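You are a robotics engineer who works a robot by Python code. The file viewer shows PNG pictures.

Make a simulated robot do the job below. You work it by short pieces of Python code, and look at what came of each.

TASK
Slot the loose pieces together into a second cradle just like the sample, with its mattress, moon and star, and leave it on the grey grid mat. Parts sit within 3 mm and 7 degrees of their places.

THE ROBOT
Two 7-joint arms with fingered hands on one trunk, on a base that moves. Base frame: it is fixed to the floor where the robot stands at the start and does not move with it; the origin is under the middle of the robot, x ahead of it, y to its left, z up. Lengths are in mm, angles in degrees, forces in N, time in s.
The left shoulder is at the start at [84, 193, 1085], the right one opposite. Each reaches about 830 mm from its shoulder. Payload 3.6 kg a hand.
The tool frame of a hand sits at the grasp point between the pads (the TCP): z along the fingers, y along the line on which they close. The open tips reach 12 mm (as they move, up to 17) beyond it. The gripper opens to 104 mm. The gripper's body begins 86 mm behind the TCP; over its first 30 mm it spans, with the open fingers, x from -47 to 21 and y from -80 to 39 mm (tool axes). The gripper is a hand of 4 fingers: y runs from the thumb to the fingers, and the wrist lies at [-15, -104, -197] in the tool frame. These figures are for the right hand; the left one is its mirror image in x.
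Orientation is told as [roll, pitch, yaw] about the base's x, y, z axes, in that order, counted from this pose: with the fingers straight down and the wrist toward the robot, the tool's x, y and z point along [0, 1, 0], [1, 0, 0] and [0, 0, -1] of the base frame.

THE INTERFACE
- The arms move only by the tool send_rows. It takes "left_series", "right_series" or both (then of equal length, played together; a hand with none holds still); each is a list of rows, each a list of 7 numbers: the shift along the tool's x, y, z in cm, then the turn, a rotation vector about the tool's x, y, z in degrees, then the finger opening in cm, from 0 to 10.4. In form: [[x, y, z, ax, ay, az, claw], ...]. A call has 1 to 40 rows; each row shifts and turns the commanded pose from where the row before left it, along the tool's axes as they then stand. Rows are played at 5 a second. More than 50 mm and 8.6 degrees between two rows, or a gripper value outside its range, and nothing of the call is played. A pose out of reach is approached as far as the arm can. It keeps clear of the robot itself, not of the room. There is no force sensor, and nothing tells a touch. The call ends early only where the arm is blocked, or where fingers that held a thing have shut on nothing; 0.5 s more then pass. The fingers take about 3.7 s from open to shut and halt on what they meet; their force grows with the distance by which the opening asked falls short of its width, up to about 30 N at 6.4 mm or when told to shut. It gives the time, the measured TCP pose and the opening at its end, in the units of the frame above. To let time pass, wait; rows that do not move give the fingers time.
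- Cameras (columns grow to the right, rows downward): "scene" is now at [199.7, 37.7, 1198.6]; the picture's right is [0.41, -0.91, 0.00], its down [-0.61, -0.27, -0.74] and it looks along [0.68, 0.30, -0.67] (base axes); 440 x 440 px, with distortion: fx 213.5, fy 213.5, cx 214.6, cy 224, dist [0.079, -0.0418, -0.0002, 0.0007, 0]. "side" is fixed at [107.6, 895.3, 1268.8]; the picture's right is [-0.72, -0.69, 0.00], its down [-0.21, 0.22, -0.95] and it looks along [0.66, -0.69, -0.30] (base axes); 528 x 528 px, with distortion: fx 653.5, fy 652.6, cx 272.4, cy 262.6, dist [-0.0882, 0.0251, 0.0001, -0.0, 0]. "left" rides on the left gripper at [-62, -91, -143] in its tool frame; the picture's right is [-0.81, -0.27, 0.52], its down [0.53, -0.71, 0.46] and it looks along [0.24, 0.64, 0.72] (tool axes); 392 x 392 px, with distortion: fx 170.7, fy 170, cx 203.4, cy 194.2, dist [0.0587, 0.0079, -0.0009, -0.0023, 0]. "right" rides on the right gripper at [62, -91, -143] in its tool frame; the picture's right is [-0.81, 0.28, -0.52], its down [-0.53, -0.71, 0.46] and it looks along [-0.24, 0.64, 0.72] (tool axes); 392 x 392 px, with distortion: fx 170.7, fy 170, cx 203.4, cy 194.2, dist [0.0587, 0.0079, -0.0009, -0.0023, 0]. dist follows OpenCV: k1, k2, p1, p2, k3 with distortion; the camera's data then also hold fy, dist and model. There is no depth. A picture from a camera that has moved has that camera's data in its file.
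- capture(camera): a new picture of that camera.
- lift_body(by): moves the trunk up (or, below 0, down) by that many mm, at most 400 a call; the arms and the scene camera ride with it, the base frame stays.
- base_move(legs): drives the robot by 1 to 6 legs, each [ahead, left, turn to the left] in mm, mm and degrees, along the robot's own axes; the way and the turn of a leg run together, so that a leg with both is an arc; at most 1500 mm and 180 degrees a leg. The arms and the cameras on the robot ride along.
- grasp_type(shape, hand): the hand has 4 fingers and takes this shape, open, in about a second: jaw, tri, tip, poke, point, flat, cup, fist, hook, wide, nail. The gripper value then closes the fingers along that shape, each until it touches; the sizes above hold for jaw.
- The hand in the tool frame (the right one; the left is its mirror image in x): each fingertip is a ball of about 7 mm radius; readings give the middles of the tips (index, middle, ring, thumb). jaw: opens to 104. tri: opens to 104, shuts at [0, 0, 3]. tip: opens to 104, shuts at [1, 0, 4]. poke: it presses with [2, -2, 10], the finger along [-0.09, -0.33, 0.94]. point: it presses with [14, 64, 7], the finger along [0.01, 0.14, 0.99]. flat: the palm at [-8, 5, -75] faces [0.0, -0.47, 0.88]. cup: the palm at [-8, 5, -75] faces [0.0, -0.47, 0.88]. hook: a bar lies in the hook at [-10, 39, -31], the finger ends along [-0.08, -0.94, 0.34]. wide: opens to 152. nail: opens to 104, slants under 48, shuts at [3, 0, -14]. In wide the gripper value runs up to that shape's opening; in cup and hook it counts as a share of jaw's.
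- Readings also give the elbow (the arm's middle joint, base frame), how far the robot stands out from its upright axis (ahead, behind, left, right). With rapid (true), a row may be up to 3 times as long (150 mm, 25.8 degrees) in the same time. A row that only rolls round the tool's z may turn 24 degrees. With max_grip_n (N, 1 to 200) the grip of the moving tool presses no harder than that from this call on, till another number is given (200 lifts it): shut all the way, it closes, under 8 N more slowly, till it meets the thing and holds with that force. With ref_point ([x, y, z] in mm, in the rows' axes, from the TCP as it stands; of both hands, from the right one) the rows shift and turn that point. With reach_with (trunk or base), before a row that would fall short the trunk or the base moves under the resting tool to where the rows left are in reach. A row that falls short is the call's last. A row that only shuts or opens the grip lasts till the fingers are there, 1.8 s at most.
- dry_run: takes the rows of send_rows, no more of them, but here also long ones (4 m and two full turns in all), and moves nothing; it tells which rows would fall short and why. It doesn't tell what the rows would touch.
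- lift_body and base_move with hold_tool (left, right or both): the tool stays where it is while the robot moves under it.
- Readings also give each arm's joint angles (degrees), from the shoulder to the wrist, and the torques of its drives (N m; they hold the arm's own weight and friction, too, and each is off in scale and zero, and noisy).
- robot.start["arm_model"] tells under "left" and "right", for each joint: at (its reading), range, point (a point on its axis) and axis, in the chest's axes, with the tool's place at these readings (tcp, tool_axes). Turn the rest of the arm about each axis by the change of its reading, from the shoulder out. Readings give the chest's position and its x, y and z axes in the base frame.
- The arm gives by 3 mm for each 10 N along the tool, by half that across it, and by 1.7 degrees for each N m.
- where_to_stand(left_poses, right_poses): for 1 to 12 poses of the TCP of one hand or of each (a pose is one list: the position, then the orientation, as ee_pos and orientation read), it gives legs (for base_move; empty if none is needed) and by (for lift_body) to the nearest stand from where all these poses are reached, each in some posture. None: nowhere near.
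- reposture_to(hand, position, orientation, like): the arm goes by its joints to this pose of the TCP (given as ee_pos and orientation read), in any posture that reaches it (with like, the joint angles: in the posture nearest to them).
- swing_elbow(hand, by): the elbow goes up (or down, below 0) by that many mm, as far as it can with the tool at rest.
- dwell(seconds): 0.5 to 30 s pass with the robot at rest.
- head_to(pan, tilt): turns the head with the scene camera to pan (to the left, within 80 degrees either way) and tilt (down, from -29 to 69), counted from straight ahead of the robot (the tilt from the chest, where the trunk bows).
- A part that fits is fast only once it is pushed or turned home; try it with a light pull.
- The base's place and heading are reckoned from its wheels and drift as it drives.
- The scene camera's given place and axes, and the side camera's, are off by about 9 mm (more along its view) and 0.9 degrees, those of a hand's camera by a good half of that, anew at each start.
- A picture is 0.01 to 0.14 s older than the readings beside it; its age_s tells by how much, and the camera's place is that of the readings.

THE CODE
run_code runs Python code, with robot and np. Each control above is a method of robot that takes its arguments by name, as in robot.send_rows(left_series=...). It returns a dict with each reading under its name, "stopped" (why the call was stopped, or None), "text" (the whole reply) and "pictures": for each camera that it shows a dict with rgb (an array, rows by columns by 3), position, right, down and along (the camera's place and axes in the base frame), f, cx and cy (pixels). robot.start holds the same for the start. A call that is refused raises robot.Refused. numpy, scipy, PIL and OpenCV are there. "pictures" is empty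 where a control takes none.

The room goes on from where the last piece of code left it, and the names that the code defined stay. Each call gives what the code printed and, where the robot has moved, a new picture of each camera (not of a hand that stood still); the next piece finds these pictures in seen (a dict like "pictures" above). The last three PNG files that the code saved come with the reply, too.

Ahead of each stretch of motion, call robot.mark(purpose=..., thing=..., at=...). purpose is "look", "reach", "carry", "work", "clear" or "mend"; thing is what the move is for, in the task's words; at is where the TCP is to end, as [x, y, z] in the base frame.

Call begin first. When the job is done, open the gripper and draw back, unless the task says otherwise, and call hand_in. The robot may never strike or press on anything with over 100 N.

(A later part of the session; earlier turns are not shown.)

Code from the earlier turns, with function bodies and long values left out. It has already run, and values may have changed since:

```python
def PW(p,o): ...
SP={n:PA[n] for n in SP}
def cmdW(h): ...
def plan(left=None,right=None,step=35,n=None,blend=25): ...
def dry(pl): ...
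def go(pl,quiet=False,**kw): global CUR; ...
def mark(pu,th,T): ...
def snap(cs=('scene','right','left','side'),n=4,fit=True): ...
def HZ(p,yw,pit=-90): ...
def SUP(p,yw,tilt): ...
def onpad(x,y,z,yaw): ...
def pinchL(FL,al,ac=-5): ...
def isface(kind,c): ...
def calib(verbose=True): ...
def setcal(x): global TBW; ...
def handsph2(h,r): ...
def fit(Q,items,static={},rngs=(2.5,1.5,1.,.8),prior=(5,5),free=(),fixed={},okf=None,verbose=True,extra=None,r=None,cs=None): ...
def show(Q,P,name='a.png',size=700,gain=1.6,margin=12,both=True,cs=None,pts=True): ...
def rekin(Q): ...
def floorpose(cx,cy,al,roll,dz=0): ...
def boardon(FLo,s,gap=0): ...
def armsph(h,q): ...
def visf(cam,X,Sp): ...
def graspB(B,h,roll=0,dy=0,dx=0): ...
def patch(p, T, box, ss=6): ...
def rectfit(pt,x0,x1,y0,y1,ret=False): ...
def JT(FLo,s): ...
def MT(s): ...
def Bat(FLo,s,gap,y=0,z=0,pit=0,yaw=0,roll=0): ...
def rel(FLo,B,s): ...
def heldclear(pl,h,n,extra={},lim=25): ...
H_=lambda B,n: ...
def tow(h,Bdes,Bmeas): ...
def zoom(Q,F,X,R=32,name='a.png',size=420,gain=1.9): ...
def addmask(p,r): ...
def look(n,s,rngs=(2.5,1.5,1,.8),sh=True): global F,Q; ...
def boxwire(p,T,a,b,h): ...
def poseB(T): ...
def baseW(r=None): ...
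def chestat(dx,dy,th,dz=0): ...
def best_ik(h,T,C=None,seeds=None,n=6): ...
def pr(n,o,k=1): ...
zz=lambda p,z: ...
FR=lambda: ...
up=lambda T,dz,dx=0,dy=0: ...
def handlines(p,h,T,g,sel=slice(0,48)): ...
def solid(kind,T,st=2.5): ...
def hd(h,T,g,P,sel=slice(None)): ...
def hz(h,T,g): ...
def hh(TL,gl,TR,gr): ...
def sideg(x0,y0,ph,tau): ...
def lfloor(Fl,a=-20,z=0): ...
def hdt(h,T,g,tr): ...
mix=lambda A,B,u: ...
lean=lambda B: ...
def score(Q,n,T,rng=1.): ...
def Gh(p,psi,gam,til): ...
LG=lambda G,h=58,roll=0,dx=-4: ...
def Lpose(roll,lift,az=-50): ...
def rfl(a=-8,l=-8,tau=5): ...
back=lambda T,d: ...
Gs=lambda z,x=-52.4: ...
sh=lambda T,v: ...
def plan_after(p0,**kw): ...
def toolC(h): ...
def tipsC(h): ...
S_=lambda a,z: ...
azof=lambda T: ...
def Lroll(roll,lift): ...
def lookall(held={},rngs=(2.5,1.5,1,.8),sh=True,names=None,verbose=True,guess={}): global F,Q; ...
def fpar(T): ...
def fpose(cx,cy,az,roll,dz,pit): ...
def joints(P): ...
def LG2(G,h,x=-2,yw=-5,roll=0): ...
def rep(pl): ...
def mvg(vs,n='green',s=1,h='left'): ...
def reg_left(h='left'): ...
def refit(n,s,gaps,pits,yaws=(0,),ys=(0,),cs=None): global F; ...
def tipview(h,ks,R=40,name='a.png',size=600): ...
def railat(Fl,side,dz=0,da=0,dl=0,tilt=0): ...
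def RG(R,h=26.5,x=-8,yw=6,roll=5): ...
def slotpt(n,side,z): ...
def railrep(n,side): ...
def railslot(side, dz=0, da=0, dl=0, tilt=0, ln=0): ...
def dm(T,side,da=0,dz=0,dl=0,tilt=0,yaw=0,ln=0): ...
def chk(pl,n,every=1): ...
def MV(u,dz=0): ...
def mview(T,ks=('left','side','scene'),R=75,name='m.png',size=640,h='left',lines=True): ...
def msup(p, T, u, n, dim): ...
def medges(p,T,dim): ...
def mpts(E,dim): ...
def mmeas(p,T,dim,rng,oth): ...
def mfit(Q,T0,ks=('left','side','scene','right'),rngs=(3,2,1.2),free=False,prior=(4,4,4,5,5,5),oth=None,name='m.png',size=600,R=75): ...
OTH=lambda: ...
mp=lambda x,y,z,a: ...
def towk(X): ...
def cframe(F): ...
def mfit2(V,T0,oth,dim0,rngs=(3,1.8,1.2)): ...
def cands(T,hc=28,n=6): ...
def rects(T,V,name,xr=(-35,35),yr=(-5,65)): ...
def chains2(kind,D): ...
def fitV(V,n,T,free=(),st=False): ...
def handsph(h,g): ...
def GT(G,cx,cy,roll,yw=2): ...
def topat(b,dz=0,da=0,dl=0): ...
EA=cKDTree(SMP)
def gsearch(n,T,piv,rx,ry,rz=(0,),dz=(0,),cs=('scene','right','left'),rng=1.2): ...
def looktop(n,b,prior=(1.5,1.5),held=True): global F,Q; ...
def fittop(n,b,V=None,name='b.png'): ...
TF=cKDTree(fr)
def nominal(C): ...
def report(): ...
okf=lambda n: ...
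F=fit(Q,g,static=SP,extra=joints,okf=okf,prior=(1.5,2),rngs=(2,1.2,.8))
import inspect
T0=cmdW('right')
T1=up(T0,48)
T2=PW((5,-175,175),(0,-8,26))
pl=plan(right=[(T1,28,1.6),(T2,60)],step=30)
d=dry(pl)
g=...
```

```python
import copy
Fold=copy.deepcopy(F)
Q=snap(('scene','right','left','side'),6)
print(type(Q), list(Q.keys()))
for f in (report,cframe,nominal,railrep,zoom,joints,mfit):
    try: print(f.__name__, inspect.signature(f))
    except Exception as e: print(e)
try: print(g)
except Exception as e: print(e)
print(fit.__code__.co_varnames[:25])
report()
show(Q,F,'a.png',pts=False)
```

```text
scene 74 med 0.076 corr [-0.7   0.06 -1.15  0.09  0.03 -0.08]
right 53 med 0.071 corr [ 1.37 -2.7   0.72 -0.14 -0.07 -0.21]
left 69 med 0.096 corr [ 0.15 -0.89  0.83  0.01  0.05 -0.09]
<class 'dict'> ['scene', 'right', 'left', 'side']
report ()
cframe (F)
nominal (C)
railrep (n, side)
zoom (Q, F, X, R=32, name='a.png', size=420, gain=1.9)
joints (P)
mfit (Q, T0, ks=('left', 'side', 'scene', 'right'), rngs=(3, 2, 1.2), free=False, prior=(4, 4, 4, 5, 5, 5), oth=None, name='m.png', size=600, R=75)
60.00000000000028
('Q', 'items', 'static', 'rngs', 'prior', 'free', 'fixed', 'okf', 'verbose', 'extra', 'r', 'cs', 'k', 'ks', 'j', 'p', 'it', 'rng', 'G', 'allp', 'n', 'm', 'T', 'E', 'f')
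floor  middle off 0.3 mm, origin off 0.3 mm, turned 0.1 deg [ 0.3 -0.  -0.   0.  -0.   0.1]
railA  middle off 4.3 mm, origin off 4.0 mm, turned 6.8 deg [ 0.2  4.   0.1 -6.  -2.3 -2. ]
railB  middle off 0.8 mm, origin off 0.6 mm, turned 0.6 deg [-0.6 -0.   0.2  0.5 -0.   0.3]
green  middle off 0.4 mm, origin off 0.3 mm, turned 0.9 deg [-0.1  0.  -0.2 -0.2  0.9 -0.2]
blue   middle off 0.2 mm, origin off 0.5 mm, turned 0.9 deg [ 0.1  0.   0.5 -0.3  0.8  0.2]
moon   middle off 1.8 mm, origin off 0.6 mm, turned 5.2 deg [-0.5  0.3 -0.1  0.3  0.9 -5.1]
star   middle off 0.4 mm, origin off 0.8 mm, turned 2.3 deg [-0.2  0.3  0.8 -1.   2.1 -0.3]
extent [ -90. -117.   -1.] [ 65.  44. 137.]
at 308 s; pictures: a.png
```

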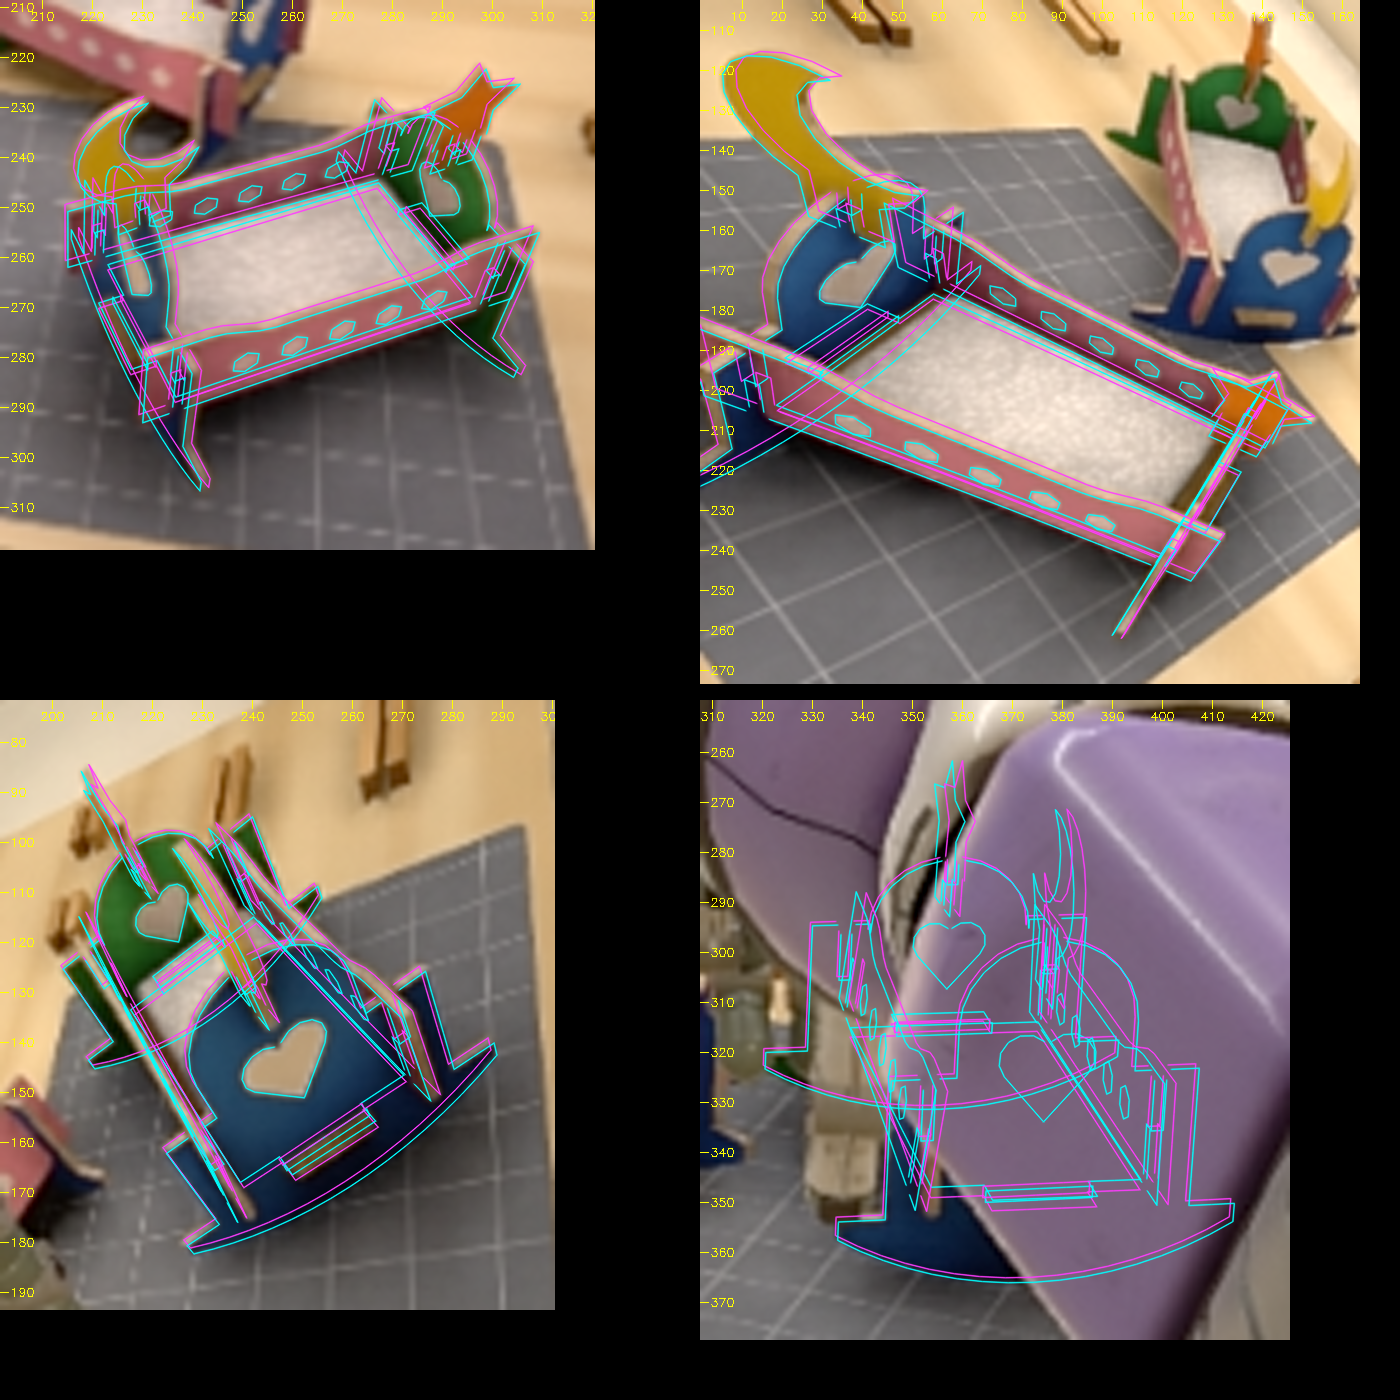

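```python
N=nominal(cframe(F))
Q3={k:Q[k] for k in ('scene','right','left')}
print(type(F['railA']), type(N['railA']))
def okf2(n):
    if n=='railA': return (lambda m,tg,u,X: tg not in ('lo','slot'))
    if n=='floor': return (lambda m,tg,u,X: tg in ('tab','tabend'))
    return None
G=copy.deepcopy(F)
G['railA']=N['railA'] if type(F['railA'])==type(N['railA']) else (F['railA'][0],N['railA'])
show(Q3,{'railA':G['railA']},'b.png',pts=False)
G2=fit(Q3,G,static=SP,okf=okf2,prior=(5,5))
print(type(G2))
```

```text
<class 'numpy.ndarray'> <class 'numpy.ndarray'>
floor [-12.92 -35.74  26.44] chg [-0.98 -0.13  0.25 -0.17  0.18 -0.22] sd [3.28 3.25 4.12 3.67 3.73 2.88] {'left': (5, 0.2)}
blue [-41.92  16.13  -0.7 ] chg [-0.03 -0.07 -0.08  0.09  0.04 -0.03] sd [0.11 0.1  0.1  0.08 0.07 0.11] {'scene': (24, 0.7), 'right': (48, 0.7), 'left': (60, 0.5)}
green [ 16.95 -88.49  -0.04] chg [ 0.06  0.22  0.1   0.16 -0.33  0.19] sd [0.32 0.2  0.32 0.27 0.34 0.34] {'scene': (28, 0.7), 'left': (36, 0.3)}
railB [-40.07 -52.36  25.86] chg [ 0.02  0.02 -0.04  0.17  0.05 -0.09] sd [0.1  0.16 0.08 0.1  0.09 0.19] {'scene': (56, 0.3), 'right': (68, 0.4), 'left': (10, 0.5)}
railA [ 15.2  -20.54  25.83] chg [ 0.11 -0.09 -0.34  0.82 -0.47 -0.55] sd [0.18 0.37 0.27 0.37 0.34 0.44] {'scene': (32, 0.4), 'right': (42, 0.4)}
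moon [-41.62  15.5   83.98] chg [-0.11 -0.08  0.03 -0.02  0.2  -0.36] sd [0.29 0.17 0.24 0.28 0.32 0.46] {'scene': (12, 0.5), 'right': (21, 0.5), 'left': (16, 0.5)}
star [ 17.14 -88.25  65.93] chg [ 0.01 -0.35 -0.4   1.14  0.09  0.16] sd [0.22 0.4  0.38 0.8  0.69 0.39] {'scene': (10, 0.3), 'right': (10, 0.5)}
<class 'dict'>
at 308 s; pictures: b.png
```

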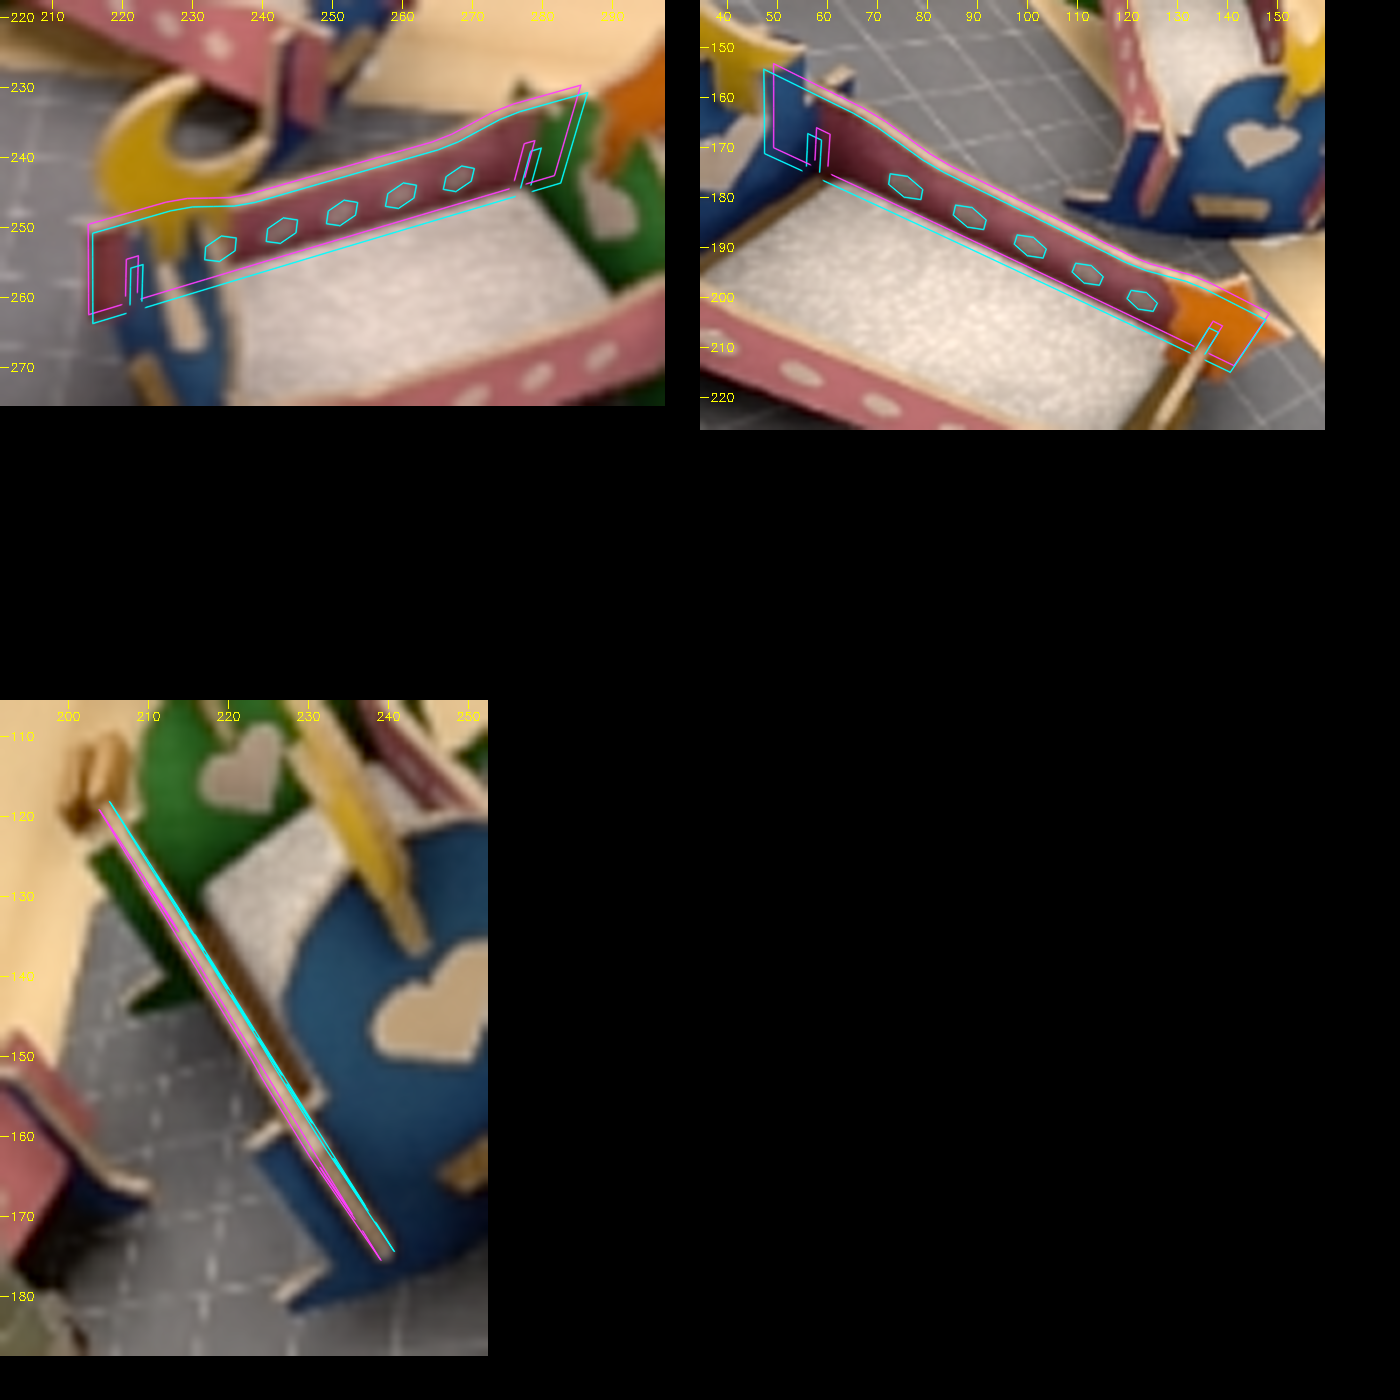

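```python
fl=F['floor'].copy()
F.update(G2); F['floor']=fl
report()
try:
    res=mfit(Q,cframe(F),('scene','right','left'),oth=OTH(),name='m.png')
    print(res if not isinstance(res,np.ndarray) else np.round(np.linalg.inv(cframe(F))@res,2))
except Exception as e:
    import traceback; traceback.print_exc()
show(Q,SP,'s.png',pts=False)
from PIL import Image
c=robot.capture(camera='scene')['pictures']['scene']['rgb']
im=np.clip(np.asarray(c)[165:335,150:335].astype(float)*1.6,0,255).astype(np.uint8)
Image.fromarray(im).resize((185*6,170*6),Image.LANCZOS).save('fin.png')
```

```text
floor  middle off 0.4 mm, origin off 0.4 mm, turned 0.2 deg [ 0.4 -0.  -0.1  0.1  0.1  0.1]
railA  middle off 0.2 mm, origin off 0.4 mm, turned 1.0 deg [ 0.  -0.1 -0.4  0.7 -0.5 -0.4]
railB  middle off 0.8 mm, origin off 0.6 mm, turned 0.7 deg [-0.6 -0.1  0.2  0.6  0.   0.4]
green  middle off 0.3 mm, origin off 0.2 mm, turned 0.6 deg [-0.   0.  -0.2 -0.1  0.6 -0.1]
blue   middle off 0.1 mm, origin off 0.4 mm, turned 0.9 deg [ 0.   0.   0.4 -0.3  0.8  0.1]
moon   middle off 1.6 mm, origin off 0.9 mm, turned 5.4 deg [-0.8  0.3 -0.1  0.2  1.1 -5.3]
star   middle off 0.6 mm, origin off 0.6 mm, turned 2.1 deg [-0.4 -0.3  0.3  0.   2.1  0. ]
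extent [ -90. -116.   -1.] [ 65.  44. 137.]
chg [ 0.9   0.02 -0.56  0.39 -1.39 -1.92] sd [0.17 0.15 0.24 0.68 0.38 0.26] [52.37 26.05 11.6   2.5 ] {'scene': 30, 'right': 41, 'left': 24} 0.27
[[ 1.    0.03 -0.02  0.9 ]
 [-0.03  1.   -0.01  0.02]
 [ 0.02  0.01  1.   -0.56]
 [ 0.    0.    0.    1.  ]]
at 308 s; pictures: m.png, s.png, fin.png
```

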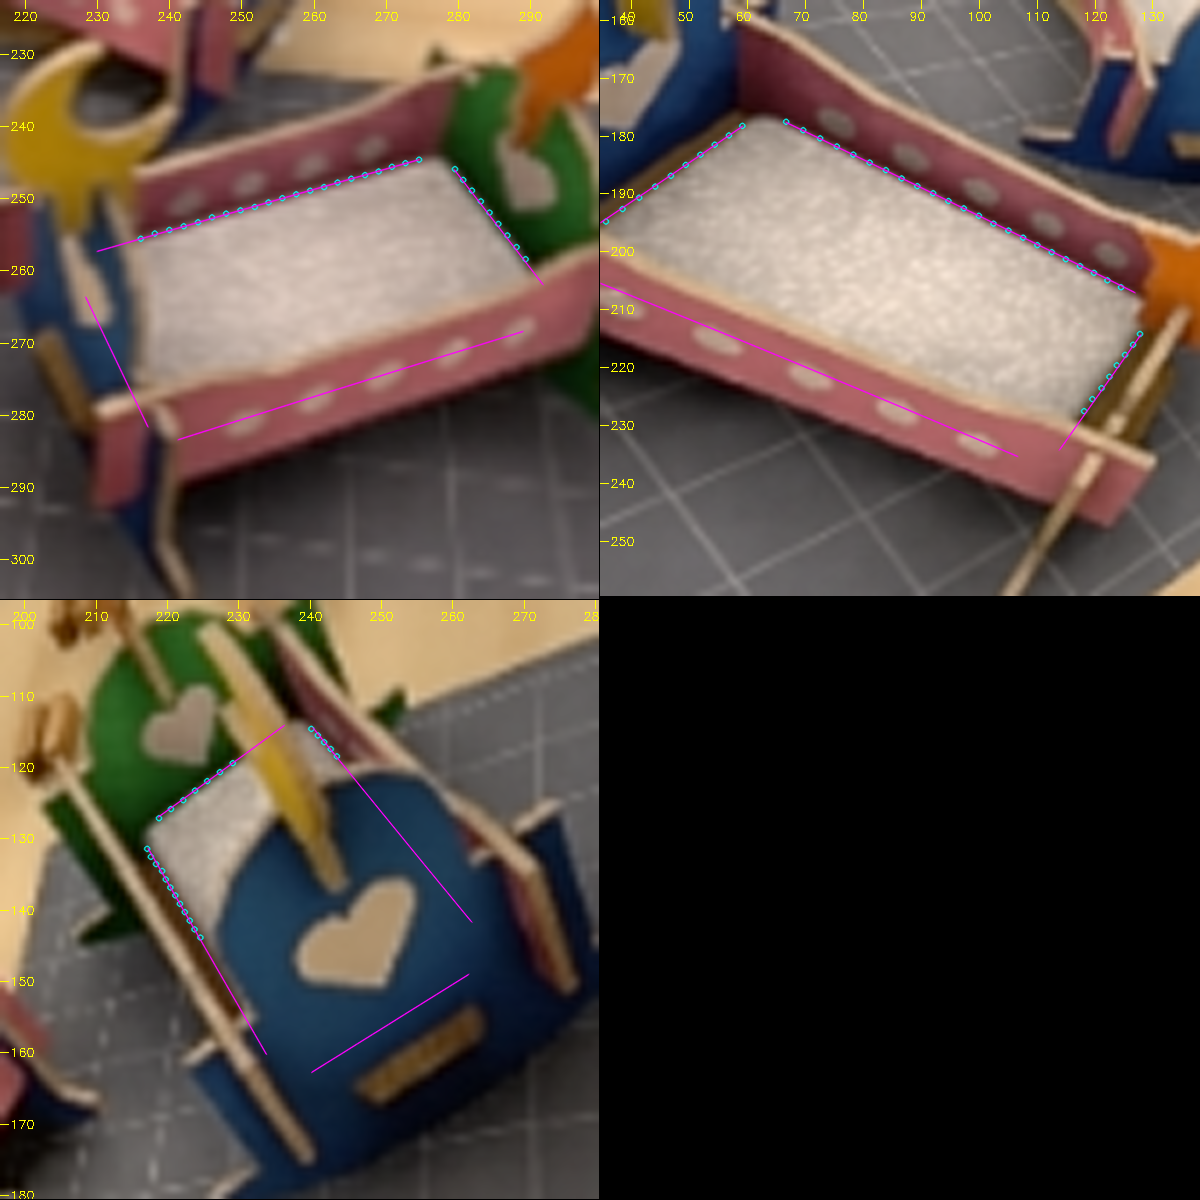

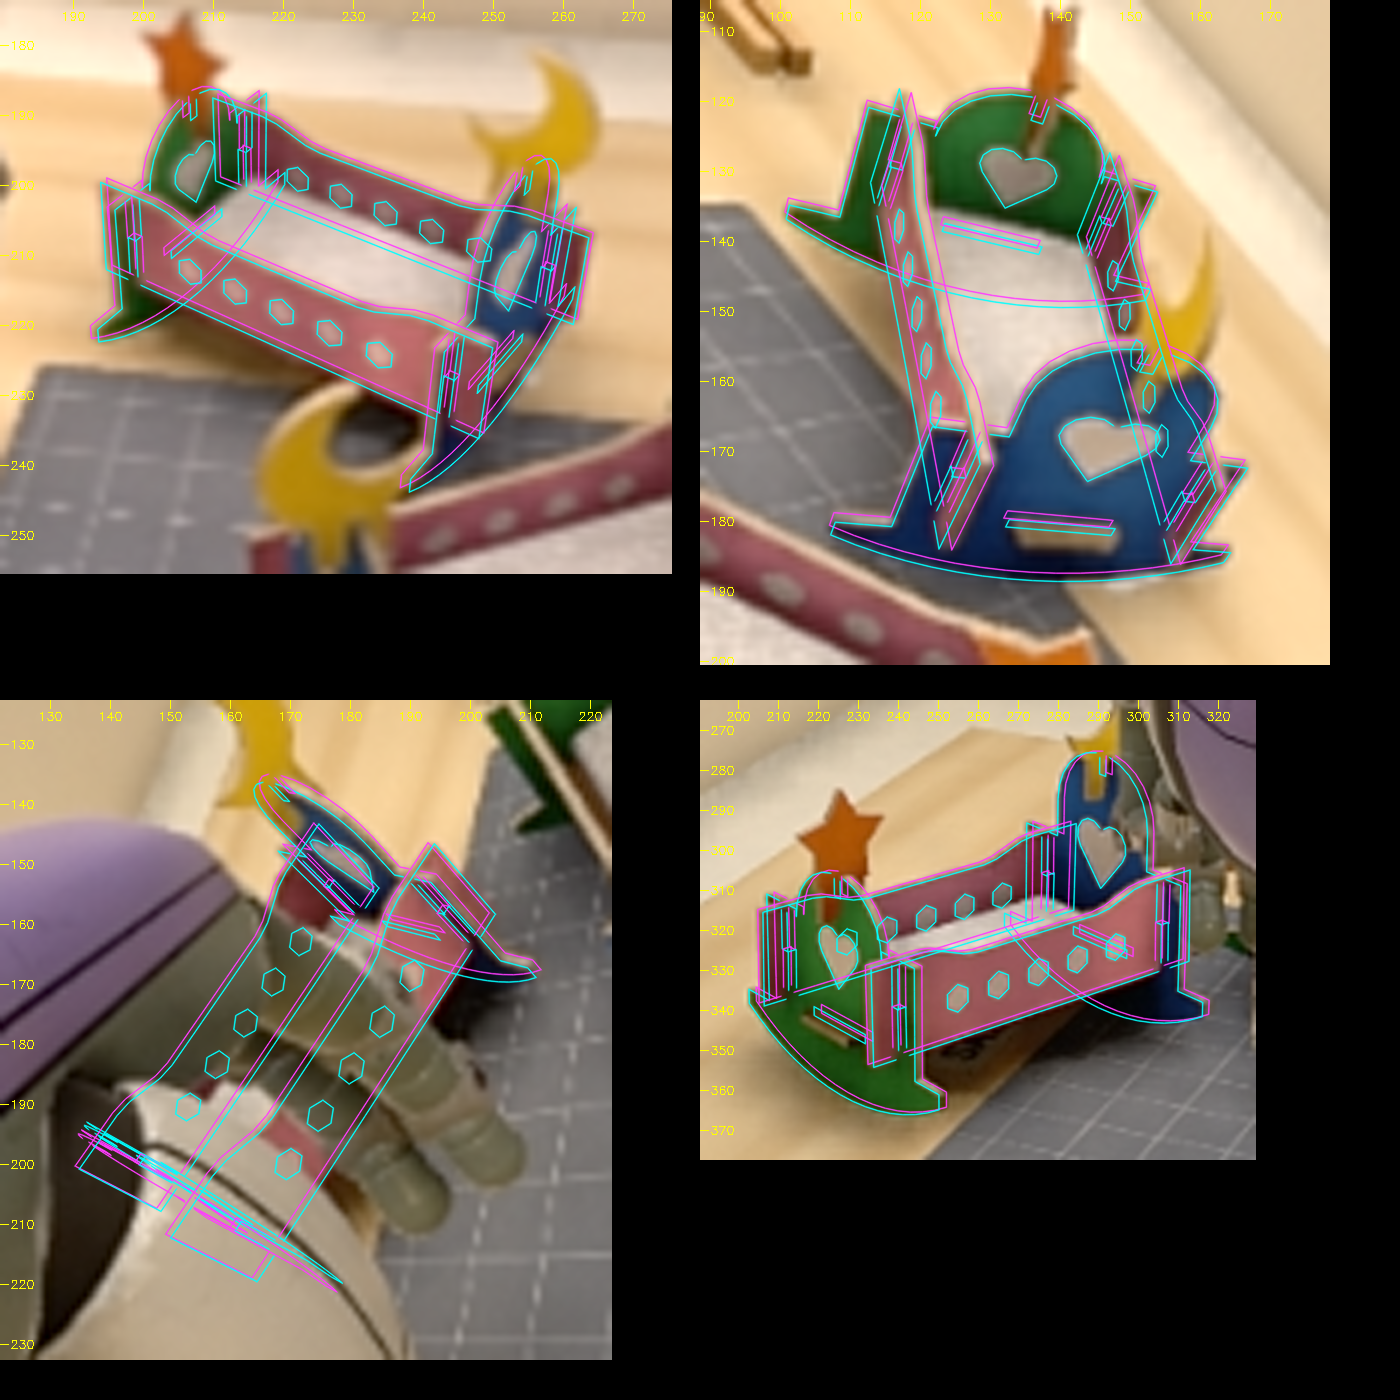

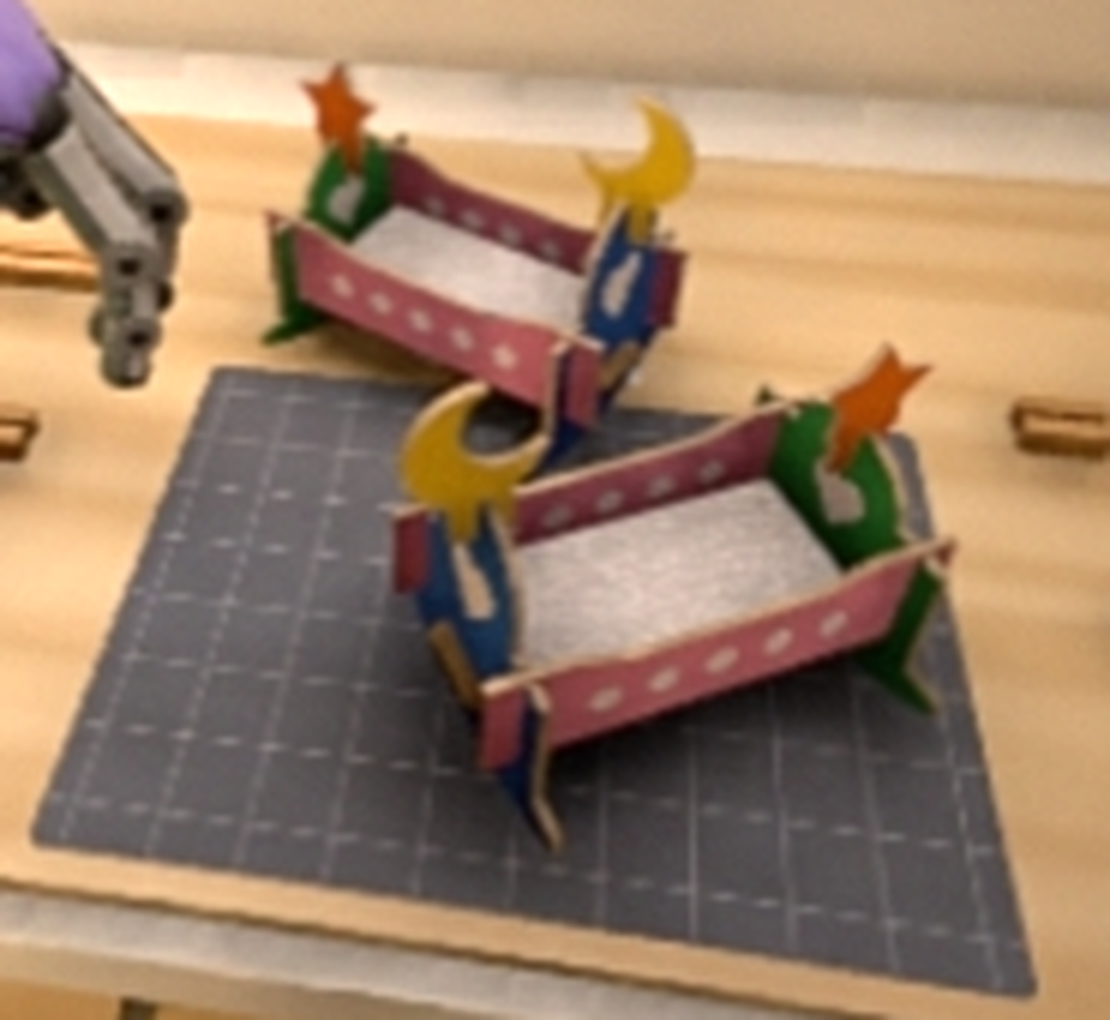

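Request:
hand_in()

```text
Handed in.
```

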